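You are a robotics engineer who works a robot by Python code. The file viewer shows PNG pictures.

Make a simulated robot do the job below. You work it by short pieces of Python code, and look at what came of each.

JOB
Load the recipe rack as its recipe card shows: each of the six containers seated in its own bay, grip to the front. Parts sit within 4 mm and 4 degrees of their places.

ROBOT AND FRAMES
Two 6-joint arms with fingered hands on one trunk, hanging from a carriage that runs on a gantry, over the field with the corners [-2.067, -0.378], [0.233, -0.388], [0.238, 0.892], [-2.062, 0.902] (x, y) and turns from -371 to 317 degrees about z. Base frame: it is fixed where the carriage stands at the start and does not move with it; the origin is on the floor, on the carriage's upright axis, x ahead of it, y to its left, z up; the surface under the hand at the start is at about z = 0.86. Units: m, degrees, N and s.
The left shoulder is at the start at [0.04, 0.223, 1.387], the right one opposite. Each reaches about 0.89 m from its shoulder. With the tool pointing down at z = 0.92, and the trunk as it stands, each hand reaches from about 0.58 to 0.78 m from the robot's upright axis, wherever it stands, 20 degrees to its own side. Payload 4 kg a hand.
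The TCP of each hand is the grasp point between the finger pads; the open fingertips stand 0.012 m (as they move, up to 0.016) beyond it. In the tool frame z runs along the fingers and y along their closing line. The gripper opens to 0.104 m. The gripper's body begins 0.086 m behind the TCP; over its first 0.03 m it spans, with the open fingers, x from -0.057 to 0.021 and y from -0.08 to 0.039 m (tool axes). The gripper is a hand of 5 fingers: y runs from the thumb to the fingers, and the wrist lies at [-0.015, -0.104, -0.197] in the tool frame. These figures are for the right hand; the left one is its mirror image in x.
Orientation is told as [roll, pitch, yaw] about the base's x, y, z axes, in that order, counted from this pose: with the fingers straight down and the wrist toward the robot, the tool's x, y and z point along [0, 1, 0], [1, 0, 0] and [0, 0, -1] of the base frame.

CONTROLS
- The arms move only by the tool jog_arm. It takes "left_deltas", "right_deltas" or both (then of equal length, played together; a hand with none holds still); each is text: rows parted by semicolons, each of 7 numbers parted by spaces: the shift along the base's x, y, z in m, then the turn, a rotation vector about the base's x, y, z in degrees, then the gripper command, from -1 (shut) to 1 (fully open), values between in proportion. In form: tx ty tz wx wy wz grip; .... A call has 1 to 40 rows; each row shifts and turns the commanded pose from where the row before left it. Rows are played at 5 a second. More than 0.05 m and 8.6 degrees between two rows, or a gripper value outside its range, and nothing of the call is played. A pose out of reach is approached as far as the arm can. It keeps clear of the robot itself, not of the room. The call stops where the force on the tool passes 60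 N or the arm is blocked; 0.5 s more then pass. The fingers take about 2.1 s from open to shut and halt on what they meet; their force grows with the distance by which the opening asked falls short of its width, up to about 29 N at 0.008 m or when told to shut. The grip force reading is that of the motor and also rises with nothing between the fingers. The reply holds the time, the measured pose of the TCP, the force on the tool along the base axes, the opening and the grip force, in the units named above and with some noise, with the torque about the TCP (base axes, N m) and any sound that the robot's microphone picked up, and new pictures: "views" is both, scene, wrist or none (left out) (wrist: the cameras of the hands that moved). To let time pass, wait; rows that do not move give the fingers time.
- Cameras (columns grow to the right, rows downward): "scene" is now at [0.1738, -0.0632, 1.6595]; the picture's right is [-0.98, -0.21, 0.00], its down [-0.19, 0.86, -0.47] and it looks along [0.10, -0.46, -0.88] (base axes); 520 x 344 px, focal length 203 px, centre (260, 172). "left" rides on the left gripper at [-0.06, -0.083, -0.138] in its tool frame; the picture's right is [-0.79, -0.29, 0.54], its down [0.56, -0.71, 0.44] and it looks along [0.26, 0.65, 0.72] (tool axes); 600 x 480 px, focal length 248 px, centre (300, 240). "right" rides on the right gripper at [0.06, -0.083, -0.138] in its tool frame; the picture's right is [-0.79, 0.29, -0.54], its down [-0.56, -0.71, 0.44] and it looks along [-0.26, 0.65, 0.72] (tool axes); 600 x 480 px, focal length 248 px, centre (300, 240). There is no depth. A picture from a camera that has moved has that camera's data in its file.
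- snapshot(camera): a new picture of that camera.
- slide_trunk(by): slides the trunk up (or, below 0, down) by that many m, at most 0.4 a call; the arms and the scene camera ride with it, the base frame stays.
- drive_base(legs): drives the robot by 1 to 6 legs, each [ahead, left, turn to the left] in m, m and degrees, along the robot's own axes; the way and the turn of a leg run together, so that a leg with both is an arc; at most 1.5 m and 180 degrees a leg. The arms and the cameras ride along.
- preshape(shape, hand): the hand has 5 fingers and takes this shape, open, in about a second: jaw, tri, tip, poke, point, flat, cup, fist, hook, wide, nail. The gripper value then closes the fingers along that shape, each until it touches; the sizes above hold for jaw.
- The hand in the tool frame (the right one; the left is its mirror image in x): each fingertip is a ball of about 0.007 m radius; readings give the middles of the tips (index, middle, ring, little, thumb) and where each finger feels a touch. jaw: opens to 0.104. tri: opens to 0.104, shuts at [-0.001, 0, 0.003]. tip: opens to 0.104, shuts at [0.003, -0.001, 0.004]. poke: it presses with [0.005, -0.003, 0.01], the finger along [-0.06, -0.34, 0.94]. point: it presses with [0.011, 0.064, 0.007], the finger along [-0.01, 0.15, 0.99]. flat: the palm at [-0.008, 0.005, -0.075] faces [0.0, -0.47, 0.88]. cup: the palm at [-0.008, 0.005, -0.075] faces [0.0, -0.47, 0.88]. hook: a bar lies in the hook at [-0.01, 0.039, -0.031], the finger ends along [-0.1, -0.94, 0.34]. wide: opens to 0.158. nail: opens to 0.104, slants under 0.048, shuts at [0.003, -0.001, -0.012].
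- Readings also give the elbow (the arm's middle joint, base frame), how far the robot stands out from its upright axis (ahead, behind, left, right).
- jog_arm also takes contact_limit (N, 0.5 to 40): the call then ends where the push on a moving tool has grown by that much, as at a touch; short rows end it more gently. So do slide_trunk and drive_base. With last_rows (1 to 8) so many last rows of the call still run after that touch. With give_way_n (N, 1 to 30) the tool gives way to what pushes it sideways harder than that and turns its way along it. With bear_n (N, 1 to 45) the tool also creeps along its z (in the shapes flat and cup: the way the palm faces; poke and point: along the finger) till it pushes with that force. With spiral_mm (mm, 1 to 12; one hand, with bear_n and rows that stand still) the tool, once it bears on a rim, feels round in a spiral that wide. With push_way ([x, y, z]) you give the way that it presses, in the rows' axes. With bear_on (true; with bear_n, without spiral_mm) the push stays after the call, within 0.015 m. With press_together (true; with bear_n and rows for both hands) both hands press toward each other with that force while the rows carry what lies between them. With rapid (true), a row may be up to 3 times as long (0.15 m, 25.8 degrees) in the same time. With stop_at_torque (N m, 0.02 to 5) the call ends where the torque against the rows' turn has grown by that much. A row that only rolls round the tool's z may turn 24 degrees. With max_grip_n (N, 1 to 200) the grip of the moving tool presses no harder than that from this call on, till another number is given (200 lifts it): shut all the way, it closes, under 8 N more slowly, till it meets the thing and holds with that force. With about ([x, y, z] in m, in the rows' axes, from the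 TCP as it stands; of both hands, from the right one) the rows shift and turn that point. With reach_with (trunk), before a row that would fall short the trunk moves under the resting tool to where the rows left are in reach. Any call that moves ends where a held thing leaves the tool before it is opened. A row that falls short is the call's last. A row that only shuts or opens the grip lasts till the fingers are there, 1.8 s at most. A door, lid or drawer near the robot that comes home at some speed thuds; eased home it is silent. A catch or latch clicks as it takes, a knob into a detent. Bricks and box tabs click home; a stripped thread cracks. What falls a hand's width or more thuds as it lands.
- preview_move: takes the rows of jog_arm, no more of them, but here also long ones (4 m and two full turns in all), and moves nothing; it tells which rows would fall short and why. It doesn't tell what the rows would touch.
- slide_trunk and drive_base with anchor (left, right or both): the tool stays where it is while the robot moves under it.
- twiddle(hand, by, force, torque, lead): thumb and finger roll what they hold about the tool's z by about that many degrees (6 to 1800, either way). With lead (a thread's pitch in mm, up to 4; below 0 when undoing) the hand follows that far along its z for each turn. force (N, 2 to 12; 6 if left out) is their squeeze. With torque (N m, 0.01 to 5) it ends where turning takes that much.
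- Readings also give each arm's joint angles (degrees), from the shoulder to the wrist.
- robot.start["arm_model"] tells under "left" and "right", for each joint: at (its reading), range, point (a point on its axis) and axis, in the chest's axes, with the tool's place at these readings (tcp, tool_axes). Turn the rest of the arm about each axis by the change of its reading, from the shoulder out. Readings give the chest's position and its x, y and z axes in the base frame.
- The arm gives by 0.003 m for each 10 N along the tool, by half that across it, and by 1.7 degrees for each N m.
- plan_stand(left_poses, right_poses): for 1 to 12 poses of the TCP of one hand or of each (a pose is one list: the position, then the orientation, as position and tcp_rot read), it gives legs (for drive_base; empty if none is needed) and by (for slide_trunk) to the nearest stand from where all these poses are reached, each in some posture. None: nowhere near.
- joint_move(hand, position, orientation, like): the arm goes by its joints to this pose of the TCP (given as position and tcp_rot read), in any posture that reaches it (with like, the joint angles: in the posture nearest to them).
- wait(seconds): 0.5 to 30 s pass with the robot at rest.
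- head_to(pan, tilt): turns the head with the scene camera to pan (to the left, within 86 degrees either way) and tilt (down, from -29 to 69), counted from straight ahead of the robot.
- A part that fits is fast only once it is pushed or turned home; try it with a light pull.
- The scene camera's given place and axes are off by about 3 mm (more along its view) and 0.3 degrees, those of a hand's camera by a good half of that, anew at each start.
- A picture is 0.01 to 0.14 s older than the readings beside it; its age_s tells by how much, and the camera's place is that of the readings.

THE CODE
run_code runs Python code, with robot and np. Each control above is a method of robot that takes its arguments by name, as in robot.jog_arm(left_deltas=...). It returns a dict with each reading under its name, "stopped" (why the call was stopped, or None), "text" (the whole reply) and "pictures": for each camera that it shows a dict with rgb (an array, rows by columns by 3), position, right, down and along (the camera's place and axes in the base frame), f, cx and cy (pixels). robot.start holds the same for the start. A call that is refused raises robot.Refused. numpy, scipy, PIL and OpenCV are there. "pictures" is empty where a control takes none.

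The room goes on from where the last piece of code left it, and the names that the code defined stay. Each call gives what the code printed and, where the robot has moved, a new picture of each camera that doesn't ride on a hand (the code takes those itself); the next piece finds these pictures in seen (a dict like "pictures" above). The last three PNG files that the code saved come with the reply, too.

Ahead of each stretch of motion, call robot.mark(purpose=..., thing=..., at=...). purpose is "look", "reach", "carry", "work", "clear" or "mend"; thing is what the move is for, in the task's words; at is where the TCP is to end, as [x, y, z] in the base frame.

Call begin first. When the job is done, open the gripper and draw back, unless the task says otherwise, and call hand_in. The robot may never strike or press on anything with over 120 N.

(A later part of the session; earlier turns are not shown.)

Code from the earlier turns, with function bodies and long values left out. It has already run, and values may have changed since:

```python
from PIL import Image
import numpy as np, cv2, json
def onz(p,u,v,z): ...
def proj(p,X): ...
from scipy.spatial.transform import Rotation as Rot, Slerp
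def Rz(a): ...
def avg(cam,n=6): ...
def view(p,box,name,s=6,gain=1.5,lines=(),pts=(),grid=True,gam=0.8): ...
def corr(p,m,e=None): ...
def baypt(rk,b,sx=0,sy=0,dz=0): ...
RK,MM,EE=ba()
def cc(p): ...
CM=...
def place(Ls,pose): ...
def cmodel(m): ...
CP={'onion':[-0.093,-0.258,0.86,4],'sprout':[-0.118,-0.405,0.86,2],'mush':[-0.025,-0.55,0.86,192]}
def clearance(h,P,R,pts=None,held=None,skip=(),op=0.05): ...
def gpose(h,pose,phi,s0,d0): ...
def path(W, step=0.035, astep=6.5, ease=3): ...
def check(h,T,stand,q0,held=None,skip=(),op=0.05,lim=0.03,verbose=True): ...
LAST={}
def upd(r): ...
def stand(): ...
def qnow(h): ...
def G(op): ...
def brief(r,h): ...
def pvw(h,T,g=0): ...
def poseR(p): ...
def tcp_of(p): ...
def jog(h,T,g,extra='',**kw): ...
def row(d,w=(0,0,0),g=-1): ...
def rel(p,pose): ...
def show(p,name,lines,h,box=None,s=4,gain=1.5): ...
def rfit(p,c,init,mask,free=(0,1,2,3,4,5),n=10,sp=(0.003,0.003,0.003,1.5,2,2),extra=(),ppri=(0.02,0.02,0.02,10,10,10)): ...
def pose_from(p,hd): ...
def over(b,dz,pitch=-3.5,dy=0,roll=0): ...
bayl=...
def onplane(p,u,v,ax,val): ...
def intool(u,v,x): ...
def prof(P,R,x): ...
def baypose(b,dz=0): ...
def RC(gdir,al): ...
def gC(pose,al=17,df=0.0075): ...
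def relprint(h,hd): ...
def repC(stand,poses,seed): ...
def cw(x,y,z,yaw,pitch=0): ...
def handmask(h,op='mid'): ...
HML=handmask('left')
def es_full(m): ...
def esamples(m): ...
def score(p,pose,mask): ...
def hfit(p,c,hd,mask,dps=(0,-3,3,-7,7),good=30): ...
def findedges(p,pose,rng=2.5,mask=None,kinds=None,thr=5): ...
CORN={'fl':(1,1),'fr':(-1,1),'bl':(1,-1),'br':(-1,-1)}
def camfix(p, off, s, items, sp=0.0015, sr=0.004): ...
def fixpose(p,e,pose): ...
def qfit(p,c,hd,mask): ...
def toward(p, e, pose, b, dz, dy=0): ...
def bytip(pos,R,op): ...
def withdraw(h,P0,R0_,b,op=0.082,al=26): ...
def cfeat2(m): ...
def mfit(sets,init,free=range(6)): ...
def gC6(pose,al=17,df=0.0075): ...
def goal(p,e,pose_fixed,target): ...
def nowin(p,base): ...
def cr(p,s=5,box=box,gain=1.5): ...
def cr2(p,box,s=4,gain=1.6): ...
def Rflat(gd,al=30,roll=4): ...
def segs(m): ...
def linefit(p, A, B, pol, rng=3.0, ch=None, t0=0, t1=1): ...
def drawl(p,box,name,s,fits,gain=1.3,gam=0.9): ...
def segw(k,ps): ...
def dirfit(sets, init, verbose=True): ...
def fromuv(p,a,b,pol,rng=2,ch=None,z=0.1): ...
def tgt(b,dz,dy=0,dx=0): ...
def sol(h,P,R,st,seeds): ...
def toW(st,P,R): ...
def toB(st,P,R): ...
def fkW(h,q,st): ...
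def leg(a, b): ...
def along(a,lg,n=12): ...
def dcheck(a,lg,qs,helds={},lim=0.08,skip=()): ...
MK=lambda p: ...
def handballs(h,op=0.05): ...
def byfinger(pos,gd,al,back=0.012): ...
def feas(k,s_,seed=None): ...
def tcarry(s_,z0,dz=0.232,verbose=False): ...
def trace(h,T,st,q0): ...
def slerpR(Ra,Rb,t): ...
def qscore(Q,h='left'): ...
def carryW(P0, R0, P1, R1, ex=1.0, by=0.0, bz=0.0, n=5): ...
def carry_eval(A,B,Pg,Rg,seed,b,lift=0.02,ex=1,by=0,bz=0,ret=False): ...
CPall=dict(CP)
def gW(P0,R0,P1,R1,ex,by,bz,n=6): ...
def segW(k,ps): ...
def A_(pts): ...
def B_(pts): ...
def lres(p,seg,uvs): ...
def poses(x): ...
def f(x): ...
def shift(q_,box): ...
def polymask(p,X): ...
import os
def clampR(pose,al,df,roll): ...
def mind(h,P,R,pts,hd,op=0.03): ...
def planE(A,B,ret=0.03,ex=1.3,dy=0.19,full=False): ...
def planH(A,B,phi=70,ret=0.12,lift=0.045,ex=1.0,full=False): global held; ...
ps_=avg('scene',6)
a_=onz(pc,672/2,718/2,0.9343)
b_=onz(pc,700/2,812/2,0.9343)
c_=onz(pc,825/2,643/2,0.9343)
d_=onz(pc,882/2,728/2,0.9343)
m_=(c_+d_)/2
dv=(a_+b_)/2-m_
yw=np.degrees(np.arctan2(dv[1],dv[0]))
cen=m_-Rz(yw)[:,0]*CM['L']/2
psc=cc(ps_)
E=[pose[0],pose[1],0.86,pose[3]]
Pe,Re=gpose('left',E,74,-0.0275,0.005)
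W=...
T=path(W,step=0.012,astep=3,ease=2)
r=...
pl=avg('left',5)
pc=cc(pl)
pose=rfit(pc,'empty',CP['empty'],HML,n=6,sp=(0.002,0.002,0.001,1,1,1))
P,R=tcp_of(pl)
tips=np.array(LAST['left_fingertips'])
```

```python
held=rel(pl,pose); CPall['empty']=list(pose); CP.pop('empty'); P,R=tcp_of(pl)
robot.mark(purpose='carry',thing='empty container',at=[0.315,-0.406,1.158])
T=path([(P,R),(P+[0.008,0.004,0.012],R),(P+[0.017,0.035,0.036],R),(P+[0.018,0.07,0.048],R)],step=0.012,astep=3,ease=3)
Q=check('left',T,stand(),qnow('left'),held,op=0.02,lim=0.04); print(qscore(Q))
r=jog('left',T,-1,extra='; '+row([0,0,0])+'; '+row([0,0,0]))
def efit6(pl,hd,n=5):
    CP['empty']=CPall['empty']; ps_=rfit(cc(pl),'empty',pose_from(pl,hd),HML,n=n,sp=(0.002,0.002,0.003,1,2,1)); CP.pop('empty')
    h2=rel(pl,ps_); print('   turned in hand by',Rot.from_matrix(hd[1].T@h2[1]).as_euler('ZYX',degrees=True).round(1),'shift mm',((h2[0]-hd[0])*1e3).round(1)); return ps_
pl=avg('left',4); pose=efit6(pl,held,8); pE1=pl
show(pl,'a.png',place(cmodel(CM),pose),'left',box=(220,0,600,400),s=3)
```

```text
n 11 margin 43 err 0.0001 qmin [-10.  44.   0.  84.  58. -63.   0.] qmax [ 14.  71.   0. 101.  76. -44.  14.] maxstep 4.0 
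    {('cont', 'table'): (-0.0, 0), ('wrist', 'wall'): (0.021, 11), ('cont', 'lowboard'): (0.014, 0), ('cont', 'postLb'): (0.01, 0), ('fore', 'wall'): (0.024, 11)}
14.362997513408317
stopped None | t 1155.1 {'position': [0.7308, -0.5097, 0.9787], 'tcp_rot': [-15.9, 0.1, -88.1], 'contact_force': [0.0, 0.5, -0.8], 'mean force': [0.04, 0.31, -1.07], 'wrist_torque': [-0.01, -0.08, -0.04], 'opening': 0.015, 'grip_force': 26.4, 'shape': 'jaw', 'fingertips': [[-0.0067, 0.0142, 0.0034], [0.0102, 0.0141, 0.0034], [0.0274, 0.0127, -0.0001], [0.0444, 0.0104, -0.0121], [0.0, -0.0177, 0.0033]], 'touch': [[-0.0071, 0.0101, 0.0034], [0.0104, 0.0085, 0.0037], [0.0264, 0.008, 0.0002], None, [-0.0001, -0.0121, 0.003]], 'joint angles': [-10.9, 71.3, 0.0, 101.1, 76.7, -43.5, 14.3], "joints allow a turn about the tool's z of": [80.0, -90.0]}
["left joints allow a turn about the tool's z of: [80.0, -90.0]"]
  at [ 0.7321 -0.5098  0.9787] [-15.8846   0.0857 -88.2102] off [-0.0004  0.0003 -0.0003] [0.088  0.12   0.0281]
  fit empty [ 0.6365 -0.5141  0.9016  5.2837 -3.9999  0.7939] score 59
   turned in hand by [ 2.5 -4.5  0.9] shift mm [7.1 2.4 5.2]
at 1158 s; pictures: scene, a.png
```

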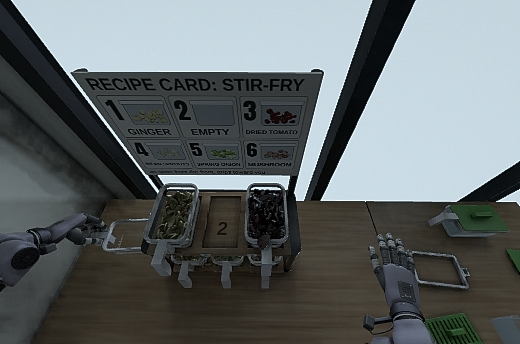

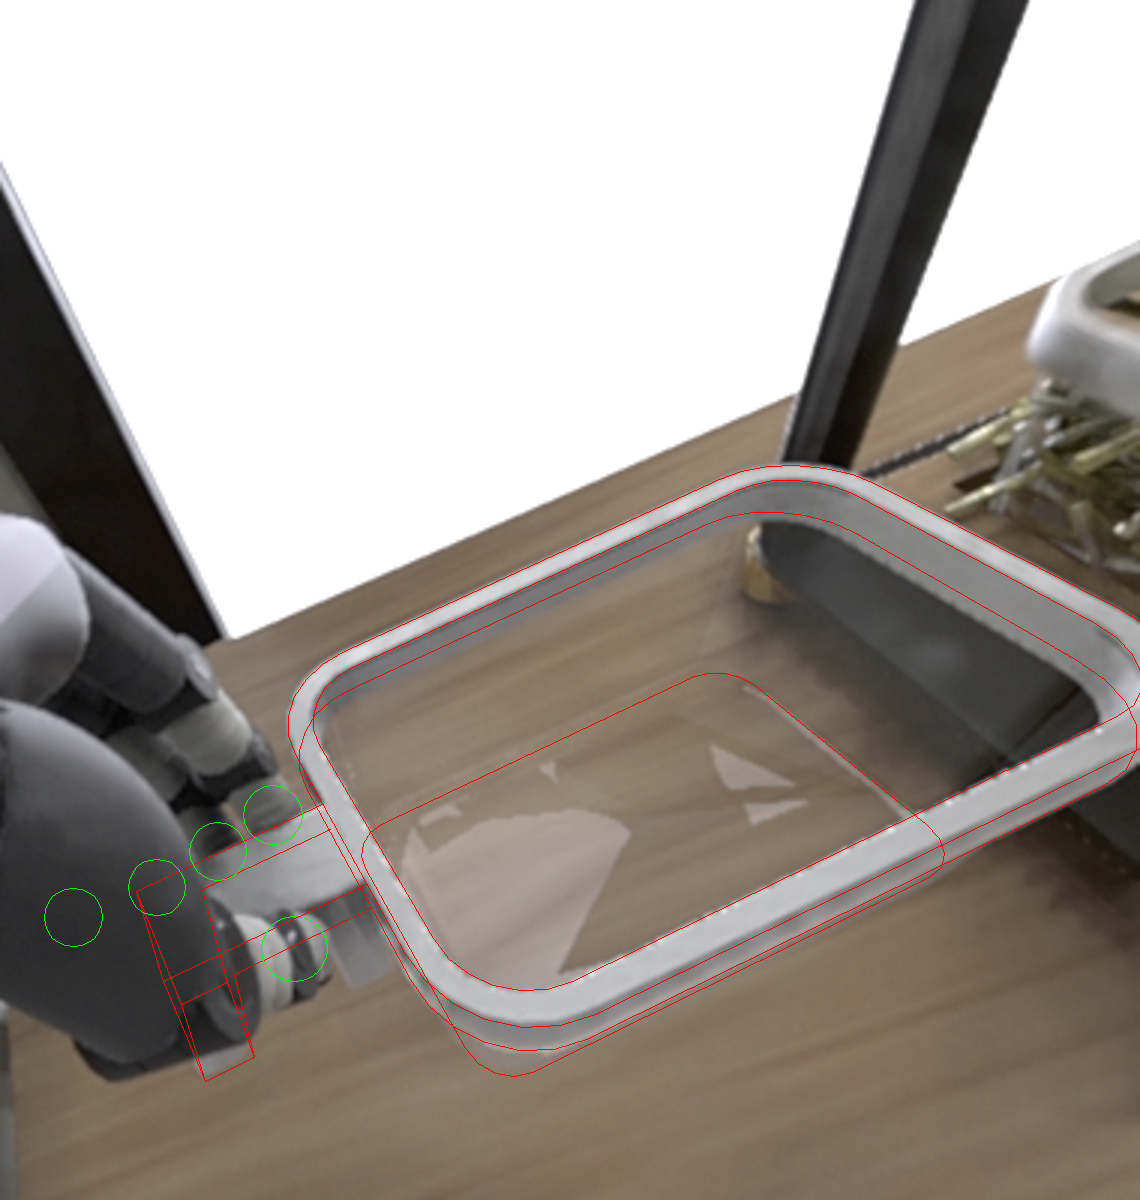

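```python
held=rel(pl,pose)
pl=avg('left',4); pose=efit6(pl,held,4); held=rel(pl,pose); pE1=pl
q_=corr(pl,MM['left'],np.array([-0.001,0,0,0,0,0]))
view(q_,(510,90,600,220),'t.png',8,1.8,[]); a_=np.array(Image.open('t.png'))
view(q_,(510,90,600,220),'t.png',8,1.8,bayl((4,))+place(cmodel(CM),[0.4317,-0.506,0.9,88.6,1.8,2])); Image.fromarray(np.concatenate([a_,np.array(Image.open('t.png'))],1)).save('a.png'); os.remove('t.png')
st=stand(); qL=np.array(qnow('left')); print(st)
for B in ([-0.05,0.25,-98,1.624],[-0.06,0.26,-96,1.624],[-0.06,0.28,-98,1.624],[-0.08,0.27,-95,1.624]):
    s1=st[:3]+[B[3]]; lg=leg(s1,B); print(B); dcheck(s1,lg,{'left':qL},{'left':held},lim=0.05)
    P0,R0=fkW('left',qL,B); dz=(P0+R0@held[0])[2]-baypose(2)[2]; P1,R1=over(2,dz,0,0.10); P2,R2=over(2,0.036,0,0.07)
    for ex in (0.7,1.0):
        T=path(carryW(P0,R0,P1,R1,ex,0,0.005,5)+[(P2,R2)],step=0.02,astep=4,ease=3)+[over(2,0.018,0,0),over(2,0,0,0)]
        Q2,mg,er,_=trace('left',T,B,qL); da=min([mind('left',P,R,None,held) for P,R in T[:-6]],key=lambda a:a[0])
        print('   ',ex,round(qscore(Q2)),'%.4f'%er,Q2.min(0).round(),Q2.max(0).round(),np.abs(np.diff(Q2[:-2],axis=0)).max().round(),len(T),round(dz,3),P0.round(2),da)
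```

```text
fit empty [ 0.637  -0.5135  0.9011  4.5828 -4.1885  0.3921] score 60
   turned in hand by [-0.7 -0.2 -0.5] shift mm [ 0.7 -0.5  0.4]
[0.2155, -0.0393, -89.91405639518804, 1.3362]
[-0.05, 0.25, -98, 1.624]
  drive left {('hand', 'wall'): (0.049, 0), ('wrist', 'wall'): (0.02, 0), ('elbow', 'wall'): (0.041, 0), ('fore', 'wall'): (0.023, 0), ('cont', 'postLb'): (0.047, 0), ('cont', 'card'): (0.044, 1), ('cont', 'ginger'): (0.023, 3)}
  base path x max 0.215
    0.7 12 0.0001 [-18.   8.   0.  62. -33. -97.  14.] [ 27.  73.   0. 114.  77. -39. 104.] 9.0 33 0.102 [ 0.4  -0.29  1.27] (np.float64(0.023974083312439474), ('cont', 'tomato'))
    1.0 13 0.0001 [-16.   8.   0.  62. -33. -97.  14.] [ 27.  72.   0. 114.  77. -40. 104.] 9.0 33 0.102 [ 0.4  -0.29  1.27] (np.float64(0.02395964094564169), ('cont', 'tomato'))
[-0.06, 0.26, -96, 1.624]
  drive left {('hand', 'wall'): (0.049, 0), ('wrist', 'wall'): (0.02, 0), ('elbow', 'wall'): (0.041, 0), ('fore', 'wall'): (0.023, 0), ('cont', 'postLb'): (0.047, 0), ('cont', 'card'): (0.046, 1), ('cont', 'ginger'): (0.023, 3)}
  base path x max 0.215
    0.7 13 0.0001 [-16.   7.   0.  55. -34. -95.  14.] [ 31.  72.   0. 113.  77. -40. 104.] 8.0 33 0.102 [ 0.4  -0.26  1.27] (np.float64(0.023857750514798194), ('cont', 'tomato'))
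    1.0 14 0.0001 [-14.   7.   0.  55. -34. -95.  14.] [ 31.  71.   0. 112.  77. -42. 104.] 8.0 33 0.102 [ 0.4  -0.26  1.27] (np.float64(0.02380896337394832), ('cont', 'tomato'))
[-0.06, 0.28, -98, 1.624]
  drive left {('hand', 'wall'): (0.049, 0), ('wrist', 'wall'): (0.02, 0), ('elbow', 'wall'): (0.041, 0), ('fore', 'wall'): (0.023, 0), ('cont', 'postLb'): (0.047, 0), ('cont', 'card'): (0.046, 1), ('cont', 'ginger'): (0.023, 3)}
  base path x max 0.215
    0.7 13 0.0001 [-16.   9.   0.  51. -33. -95.  14.] [ 33.  72.   0. 112.  77. -40. 106.] 8.0 33 0.102 [ 0.39 -0.26  1.27] (np.float64(0.02418720178656995), ('cont', 'tomato'))
    1.0 14 0.0001 [-14.   9.   0.  51. -33. -95.  14.] [ 33.  71.   0. 111.  77. -42. 106.] 8.0 33 0.102 [ 0.39 -0.26  1.27] (np.float64(0.024128582051426227), ('cont', 'tomato'))
[-0.08, 0.27, -95, 1.624]
  drive left {('hand', 'wall'): (0.049, 0), ('wrist', 'wall'): (0.02, 0), ('elbow', 'wall'): (0.041, 0), ('fore', 'wall'): (0.023, 0), ('cont', 'postLb'): (0.047, 0), ('cont', 'card'): (0.048, 1), ('cont', 'ginger'): (0.023, 3)}
  base path x max 0.215
    0.7 13 0.0001 [-16.   8.   0.  49. -34. -93.  14.] [ 35.  72.   0. 111.  77. -40. 104.] 8.0 33 0.102 [ 0.39 -0.24  1.27] (np.float64(0.023817700476279107), ('cont', 'tomato'))
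    1.0 14 0.0001 [-13.   8.   0.  49. -34. -93.  14.] [ 35.  71.   0. 110.  77. -42. 104.] 7.0 33 0.102 [ 0.39 -0.24  1.27] (np.float64(0.023751599561167007), ('cont', 'tomato'))
at 1164 s; pictures: a.png
```

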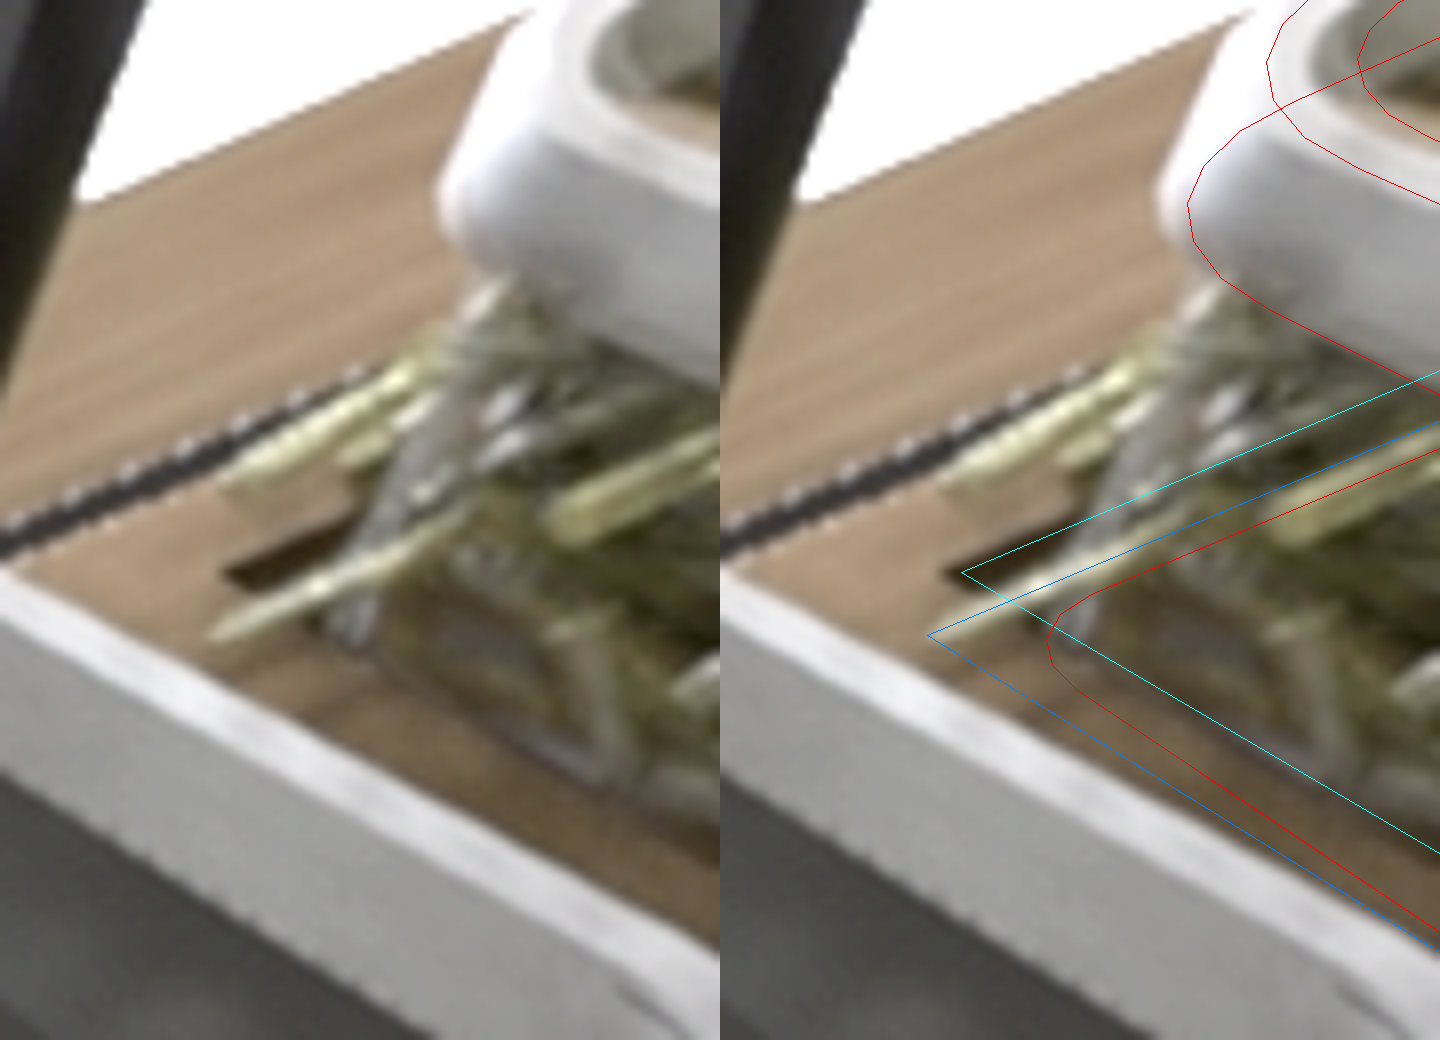

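```python
r=upd(robot.slide_trunk(by=0.288)); brief(r,'left')
st=stand(); B=[-0.06,0.26,-96,st[3]]; lg=leg(st,B); print(st,lg)
pl=avg('left',3); pose=efit6(pl,held,4); h2=rel(pl,pose); qL=np.array(qnow('left'))
dm=min([mind('left',*fkW('left',qL,s_),None,h2) for s_ in along(st,lg,15)[2:]],key=lambda a:a[0]); print(dm)
ok=r['stopped'] is None and r['left_grip_force']>15 and dm[0]>0.017
if ok:
    held=h2; r=upd(robot.drive_base(legs=[lg])); brief(r,'left'); print(stand())
    pl=avg('left',4); pose=efit6(pl,held,5)
show(pl,'a.png',place(cmodel(CM),pose),'left',box=(0,0,600,480),s=2,gain=1.5)
```

```text
stopped None | t 1172.7 {'position': [0.7328, -0.5092, 1.2663], 'tcp_rot': [-15.9, 0.1, -88.1], 'contact_force': [0.1, -0.3, -0.5], 'wrist_torque': [0.03, -0.1, -0.02], 'opening': 0.0147, 'grip_force': 26.2, 'shape': 'jaw', 'fingertips': [[-0.0067, 0.0139, 0.0039], [0.0099, 0.0131, 0.003], [0.0274, 0.0127, -0.0001], [0.0444, 0.0104, -0.0121], [0.0, -0.0177, 0.0033]], 'touch': [[-0.007, 0.0097, 0.004], [0.0107, 0.0091, 0.0027], [0.0275, 0.0076, -0.0003], None, [0.0008, -0.0117, 0.0027]], 'joint angles': [-10.8, 71.3, 0.0, 101.1, 76.7, -43.6, 14.4]}
[0.2163, -0.0395, -89.91405639518804, 1.6227] [-0.28498169148607666, -0.29151943250240475, -6.085943604811959]
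  fit empty [ 0.637  -0.5119  1.1877  4.3711 -4.7341  1.0374] score 51
   turned in hand by [-0.3 -0.6  0.7] shift mm [ 1.2 -1.2  1.6]
(np.float64(0.019622917705606605), ('cont', 'ginger'))
stopped None | t 1177.9 {'position': [0.4097, -0.2465, 1.266], 'tcp_rot': [-15.8, -0.1, -93.7], 'contact_force': [-1.0, 0.5, -0.9], 'wrist_torque': [-0.01, -0.06, 0.03], 'opening': 0.0145, 'grip_force': 26.2, 'shape': 'jaw', 'fingertips': [[-0.0067, 0.0139, 0.0039], [0.0107, 0.013, 0.0025], [0.0274, 0.0127, -0.0001], [0.0444, 0.0104, -0.0121], [0.0, -0.0177, 0.0033]], 'touch': [[-0.0073, 0.0099, 0.004], [0.0099, 0.0081, 0.0029], [0.0271, 0.0078, 0.0004], None, [0.0001, -0.0124, 0.0033]], 'joint angles': [-10.9, 71.4, 0.0, 101.2, 76.8, -43.5, 14.4]}
[-0.0586, 0.2712, -95.49736976375303, 1.6229]
  fit empty [ 0.3171 -0.2419  1.1849 -0.7167 -5.9242  0.0018] score 63
   turned in hand by [ 0.6 -1.1 -1. ] shift mm [1.8 1.9 1. ]
at 1181 s; pictures: scene, a.png
```

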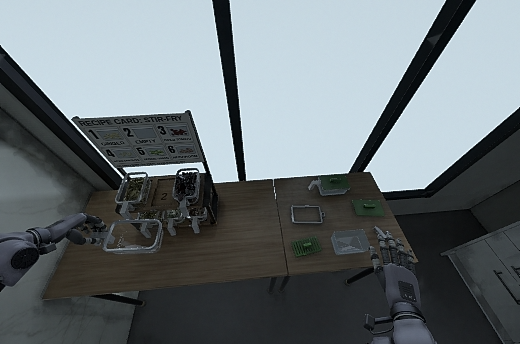

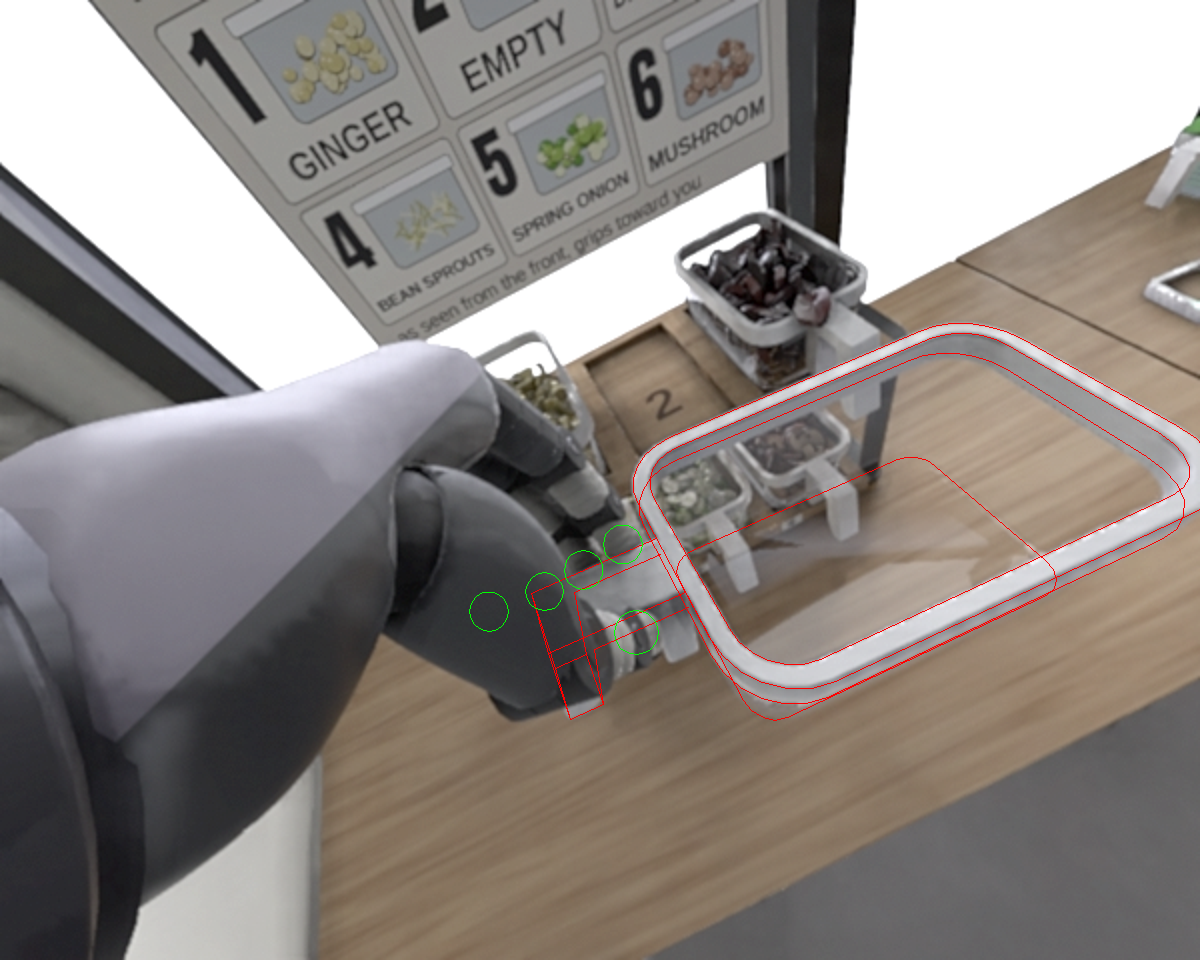

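```python
held=rel(pl,pose); pE2=pl; st=stand(); qL=np.array(qnow('left')); P0,R0=tcp_of(pl)
dz=(P0+R0@held[0])[2]-baypose(2)[2]; P1,R1=over(2,dz-0.008,0,0.105); P2,R2=over(2,0.038,0,0.07)
W=carryW(P0,R0,P1,R1,1.0,0.012,0.008,5)+[(P2,R2)]
T=path(W,step=0.02,astep=4,ease=4); Q=check('left',T,st,qL,held,op=0.02,lim=0.05); print(qscore(Q))
print([round(float(mind('left',p_,r_,None,held)[0]),3) for p_,r_ in T])
pvw('left',T,-1)
if len(T)<=41 and qscore(Q)>10:
    r=jog('left',T,-1)
    pl=avg('left',5); pose=efit6(pl,held,6)
    show(pl,'a.png',place(cmodel(CM),pose)+bayl((1,2,3))+place(cmodel(CM),baypose(1))+place(cmodel(CM),baypose(3)),'left',box=(220,60,600,440),s=3,gain=1.5)
    Image.fromarray(cr2(pl,(220,60,600,440),4,1.6)).save('b.png')
    for b,c in [(b,k) for b in (1,2,3) for k in CORN]: print(b,c,((proj(cc(pl),baypt(RK,b,*CORN[c]))[0]-[220,60])*4).round(),end='; ')
```

```text
n 30 margin 24 err 0.0000 qmin [-17.   7.   0.  80. -31. -91.  14.] qmax [ 20.  72.   0. 114.  76. -40.  98.] maxstep 9.0 
    {('cont', 'tomato'): (0.021, 20), ('cont', 'ginger'): (0.023, 30), ('cont', 'upboard'): (0.024, 30)}
12.88885845936639
[0.096, 0.094, 0.09, 0.083, 0.075, 0.066, 0.058, 0.052, 0.047, 0.045, 0.041, 0.038, 0.034, 0.029, 0.027, 0.026, 0.028, 0.027, 0.024, 0.022, 0.021, 0.021, 0.021, 0.023, 0.026, 0.027, 0.022, 0.022, 0.022, 0.022, 0.022]
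  PV: every row is in reach
stopped None | t 1191.8 {'position': [0.3178, -0.3361, 1.1978], 'tcp_rot': [-21.8, -0.2, -3.2], 'contact_force': [0.9, -0.8, -1.3], 'wrist_torque': [0.11, 0.01, 0.01], 'opening': 0.0145, 'grip_force': 25.9, 'shape': 'jaw', 'fingertips': [[-0.0069, 0.0134, 0.0022], [0.0107, 0.013, 0.0025], [0.0274, 0.0127, -0.0001], [0.0444, 0.0104, -0.0121], [0.0, -0.0181, 0.0037]], 'touch': [[-0.006, 0.0089, 0.0027], [0.0092, 0.0094, 0.0044], [0.0264, 0.0085, 0.0001], None, [-0.0009, -0.0135, 0.0022]], 'joint angles': [19.9, 7.2, 0.0, 80.3, -31.2, -81.5, 97.8], "joints allow a turn about the tool's z of": [250.0, -80.0]}
["left joints allow a turn about the tool's z of: [250.0, -80.0]"]
  at [ 0.3177 -0.3352  1.1981] [-21.8227  -0.2371  -3.2291] off [-0.0013  0.0007  0.0007] [-0.0873  0.0453 -0.0237]
  fit empty [ 0.3143 -0.4336  1.1234 89.6132 -1.385  -1.0305] score 57
   turned in hand by [-0.2 -1.5 -1.1] shift mm [2.8 0.9 2.9]
1 fl [492. 569.]; 1 fr [630. 749.]; 1 bl [867. 411.]; 1 br [1073.  554.]; 2 fl [680. 815.]; 2 fr [ 917. 1124.]; 2 bl [1148.  606.]; 2 br [1497.  849.]; 3 fl [1010. 1245.]; 3 fr [1511. 1900.]; 3 bl [1633.  943.]; 3 br [2347. 1440.];
at 1196 s; pictures: scene, a.png, b.png
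```

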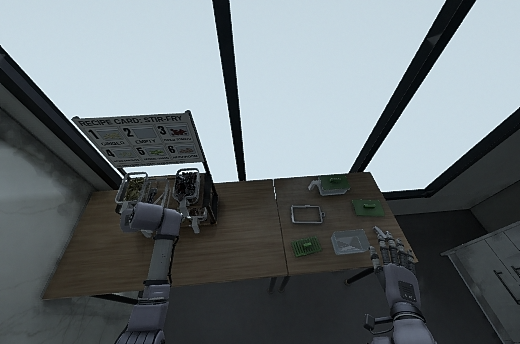

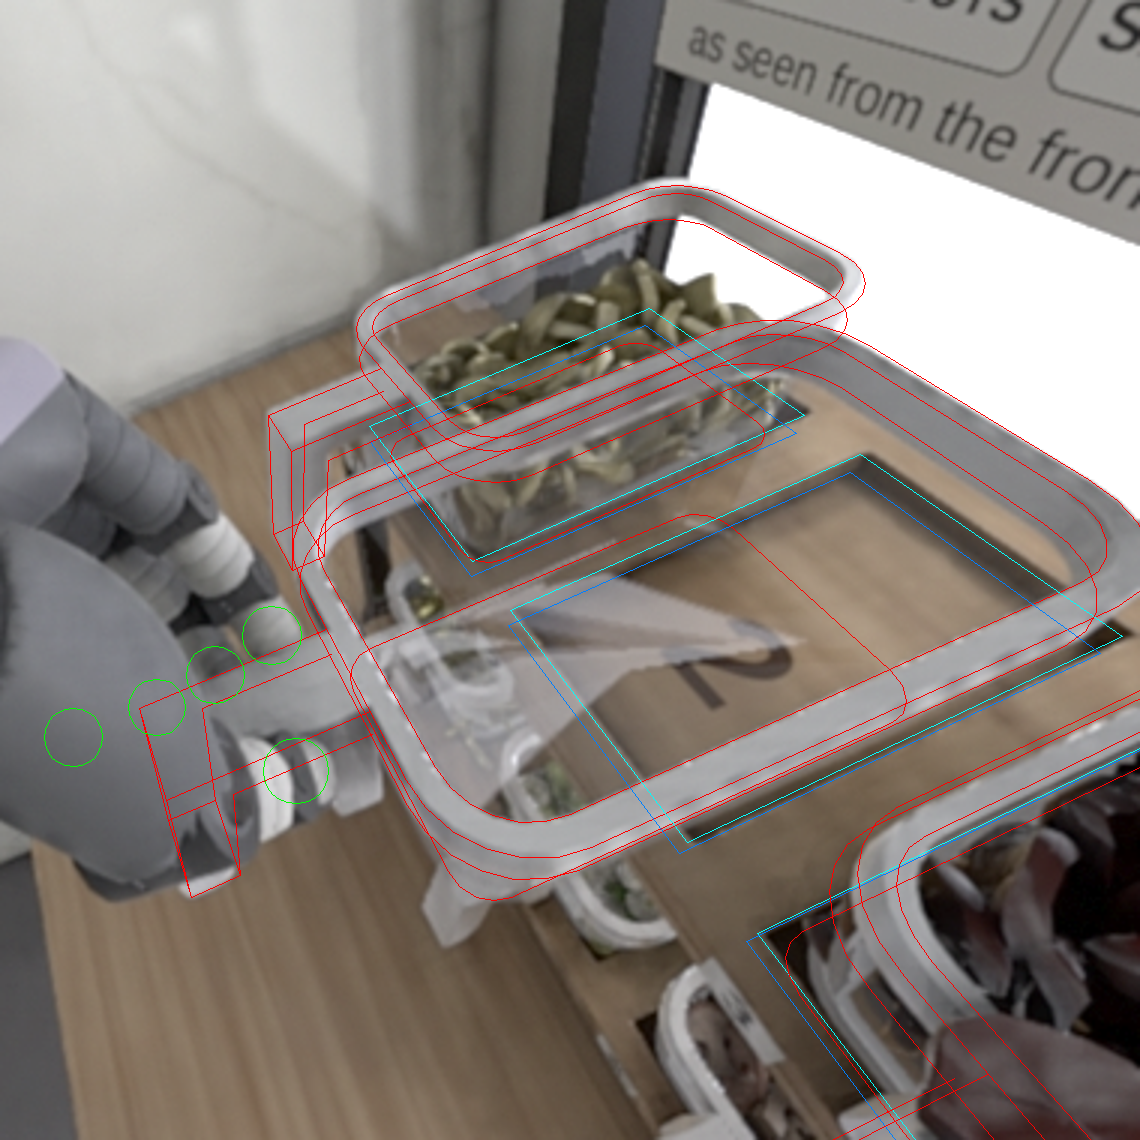

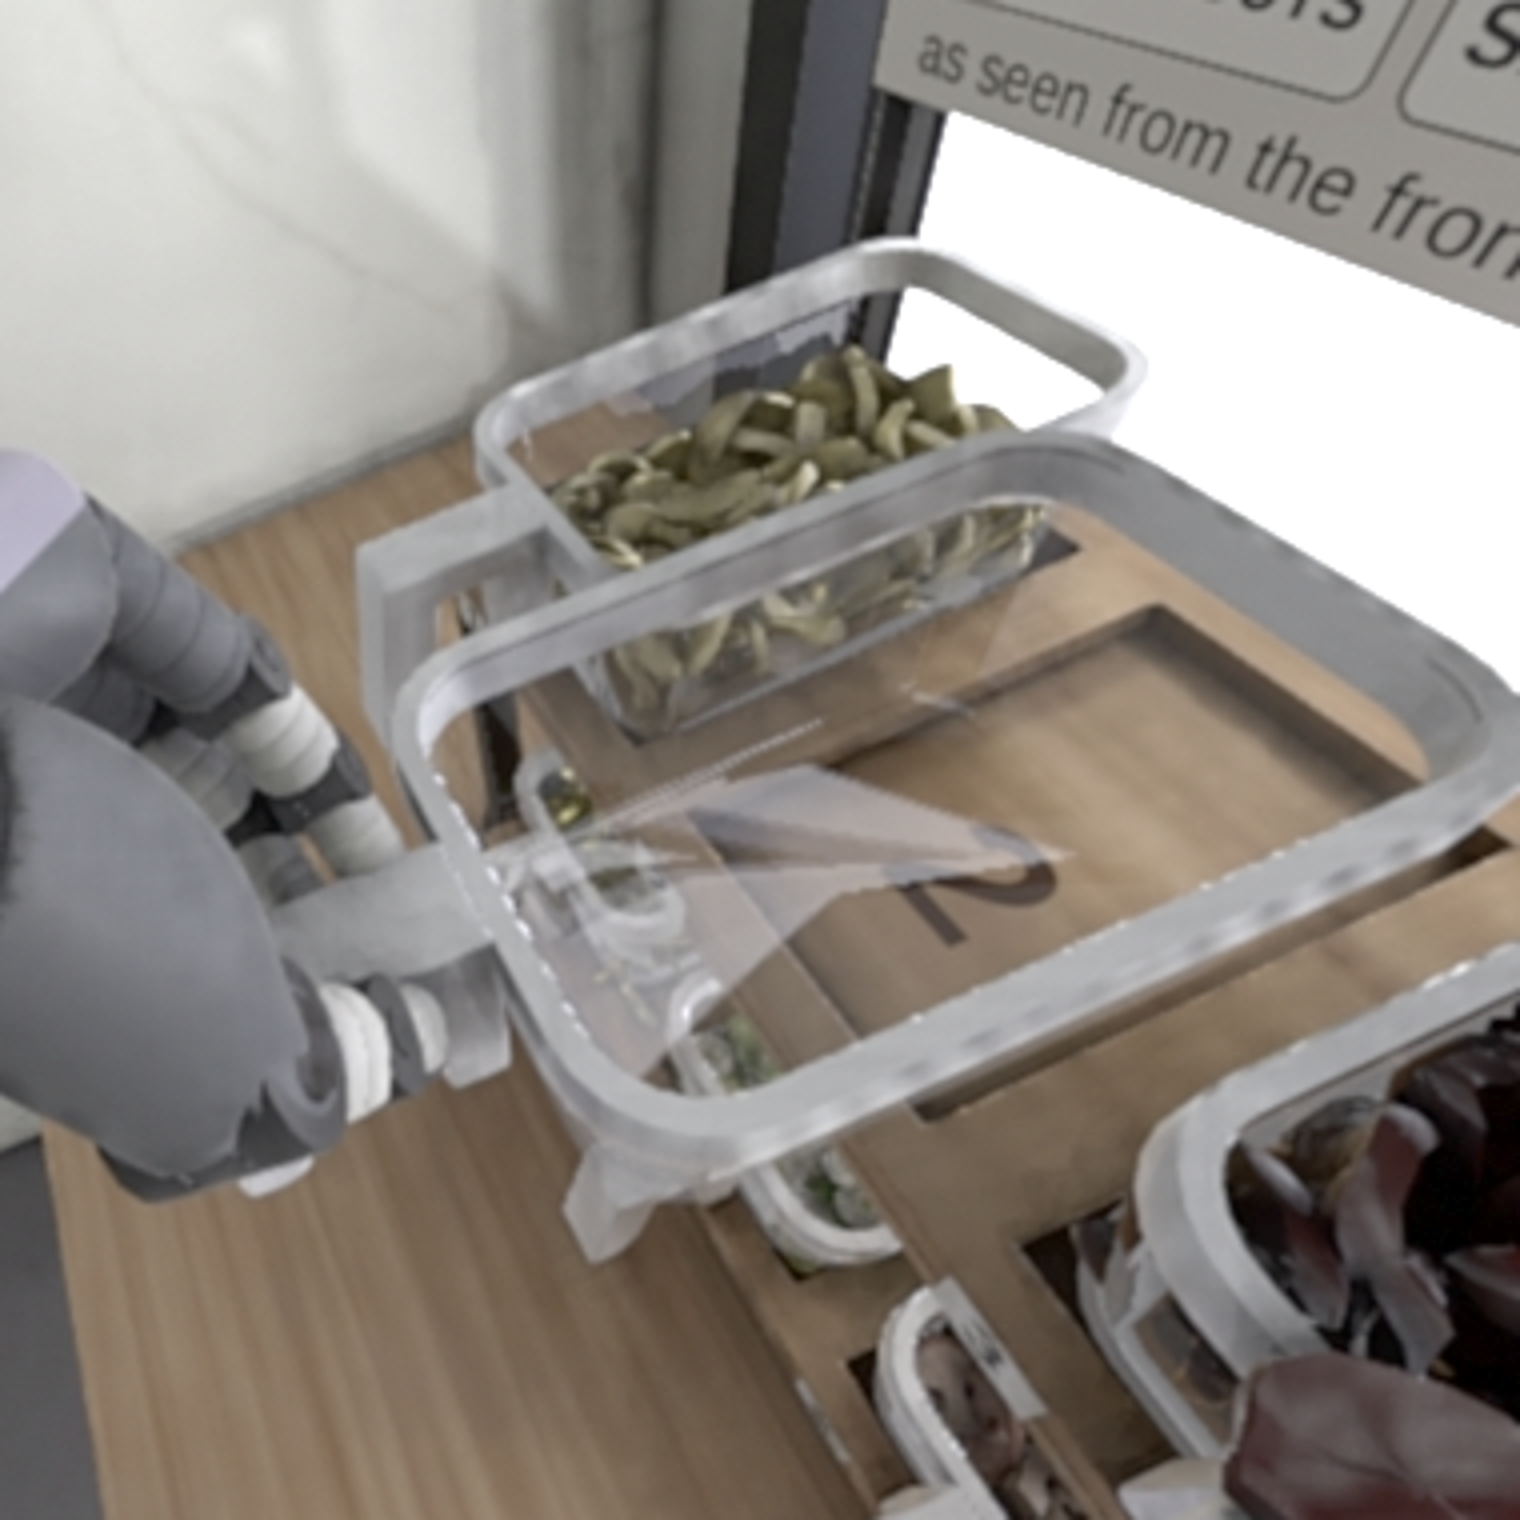

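```python
pE3=pl
EC=[(1,'fr',640,745),(1,'br',1082,548),(2,'bl',1158,601),(2,'br',1512,846),(2,'fr',925,1122),(3,'fl',1015,1243),(6,'fl',842,1360),(5,'fr',800,1282)]
e=camfix(pl,(220,60),4,EC); eE3=e
held=rel(pl,pose); pf=fixpose(pl,e,pose); print(pf.round(4))
P0,R0=tcp_of(pl)
W=[(P0,R0),goal(pl,e,pf,tgt(2,0.028,0.028)),goal(pl,e,pf,tgt(2,0.02,0.0003))]
T=path(W,step=0.012,astep=3,ease=3); Q=check('left',T,stand(),qnow('left'),held,op=0.02,lim=0.03)
r=jog('left',T,-1)
pl=avg('left',5); pose=efit6(pl,held,6)
pf=fixpose(pl,e,pose); print(pf.round(4),np.round(baypose(2),4))
show(pl,'a.png',place(cmodel(CM),pose)+bayl((1,2,3)),'left',box=(220,100,600,480),s=3,gain=1.5)
Image.fromarray(cr2(pl,(220,100,600,480),4,1.6)).save('b.png')
for b,c in [(b,k) for b in (1,2,3) for k in CORN]: print(b,c,((proj(cc(pl),baypt(RK,b,*CORN[c]))[0]-[220,100])*4).round(),end='; ')
```

```text
camfix [-0.0003  0.0001 -0.0005] [ 0.2729 -0.0427  0.2278] rms px 0.44
[ 0.3145 -0.4321  1.1225 89.8421 -1.6582 -1.0719]
n 10 margin 30 err 0.0001 qmin [ 20.   7.   0.  58. -32. -82.  98.] qmax [ 32.   7.   0.  81. -31. -71. 104.] maxstep 4.0 
    {('cont', 'upboard'): (0.007, 10), ('cont', 'tomato'): (0.021, 0), ('cont', 'ginger'): (0.023, 10), ('cont', 'card'): (0.017, 9)}
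stopped None | t 1202.3 {'position': [0.3204, -0.407, 1.18], 'tcp_rot': [-23.3, 0.8, -3.2], 'contact_force': [-0.6, -0.6, -0.6], 'wrist_torque': [0.1, 0.01, 0.02], 'opening': 0.0144, 'grip_force': 25.7, 'shape': 'jaw', 'fingertips': [[-0.0069, 0.0134, 0.0022], [0.0107, 0.013, 0.0025], [0.0274, 0.0127, -0.0001], [0.0444, 0.0104, -0.0121], [0.0, -0.0181, 0.0037]], 'touch': [[-0.0065, 0.0084, 0.0026], [0.0097, 0.0085, 0.0028], [0.0272, 0.0078, 0.0001], None, [-0.0001, -0.0127, 0.0023]], 'joint angles': [32.2, 7.0, 0.0, 57.5, -32.2, -70.6, 103.4], "joints allow a turn about the tool's z of": [170.0, -50.0]}
["left joints allow a turn about the tool's z of: [170.0, -50.0]"]
  at [ 0.3209 -0.4065  1.1806] [-23.2497   0.8003  -3.3224] off [ 0.0018 -0.0002 -0.0003] [ 0.2775  0.0464 -0.1067]
  fit empty [ 0.3159 -0.5053  1.1057 89.5053 -1.6256  0.3657] score 51
   turned in hand by [-0.  -1.6  0.3] shift mm [ 3.1 -0.6  1.6]
[ 0.3161 -0.5038  1.1048 89.7344 -1.8988  0.3248] [ 0.3151 -0.5066  1.0883 89.8515]
1 fl [288. 455.]; 1 fr [394. 663.]; 1 bl [690. 294.]; 1 br [872. 460.]; 2 fl [433. 739.]; 2 fr [ 619. 1105.]; 2 bl [939. 520.]; 2 br [1253.  806.]; 3 fl [ 694. 1251.]; 3 fr [1111. 2069.]; 3 bl [1376.  919.]; 3 br [2043. 1526.];
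at 1206 s; pictures: scene, a.png, b.png
```

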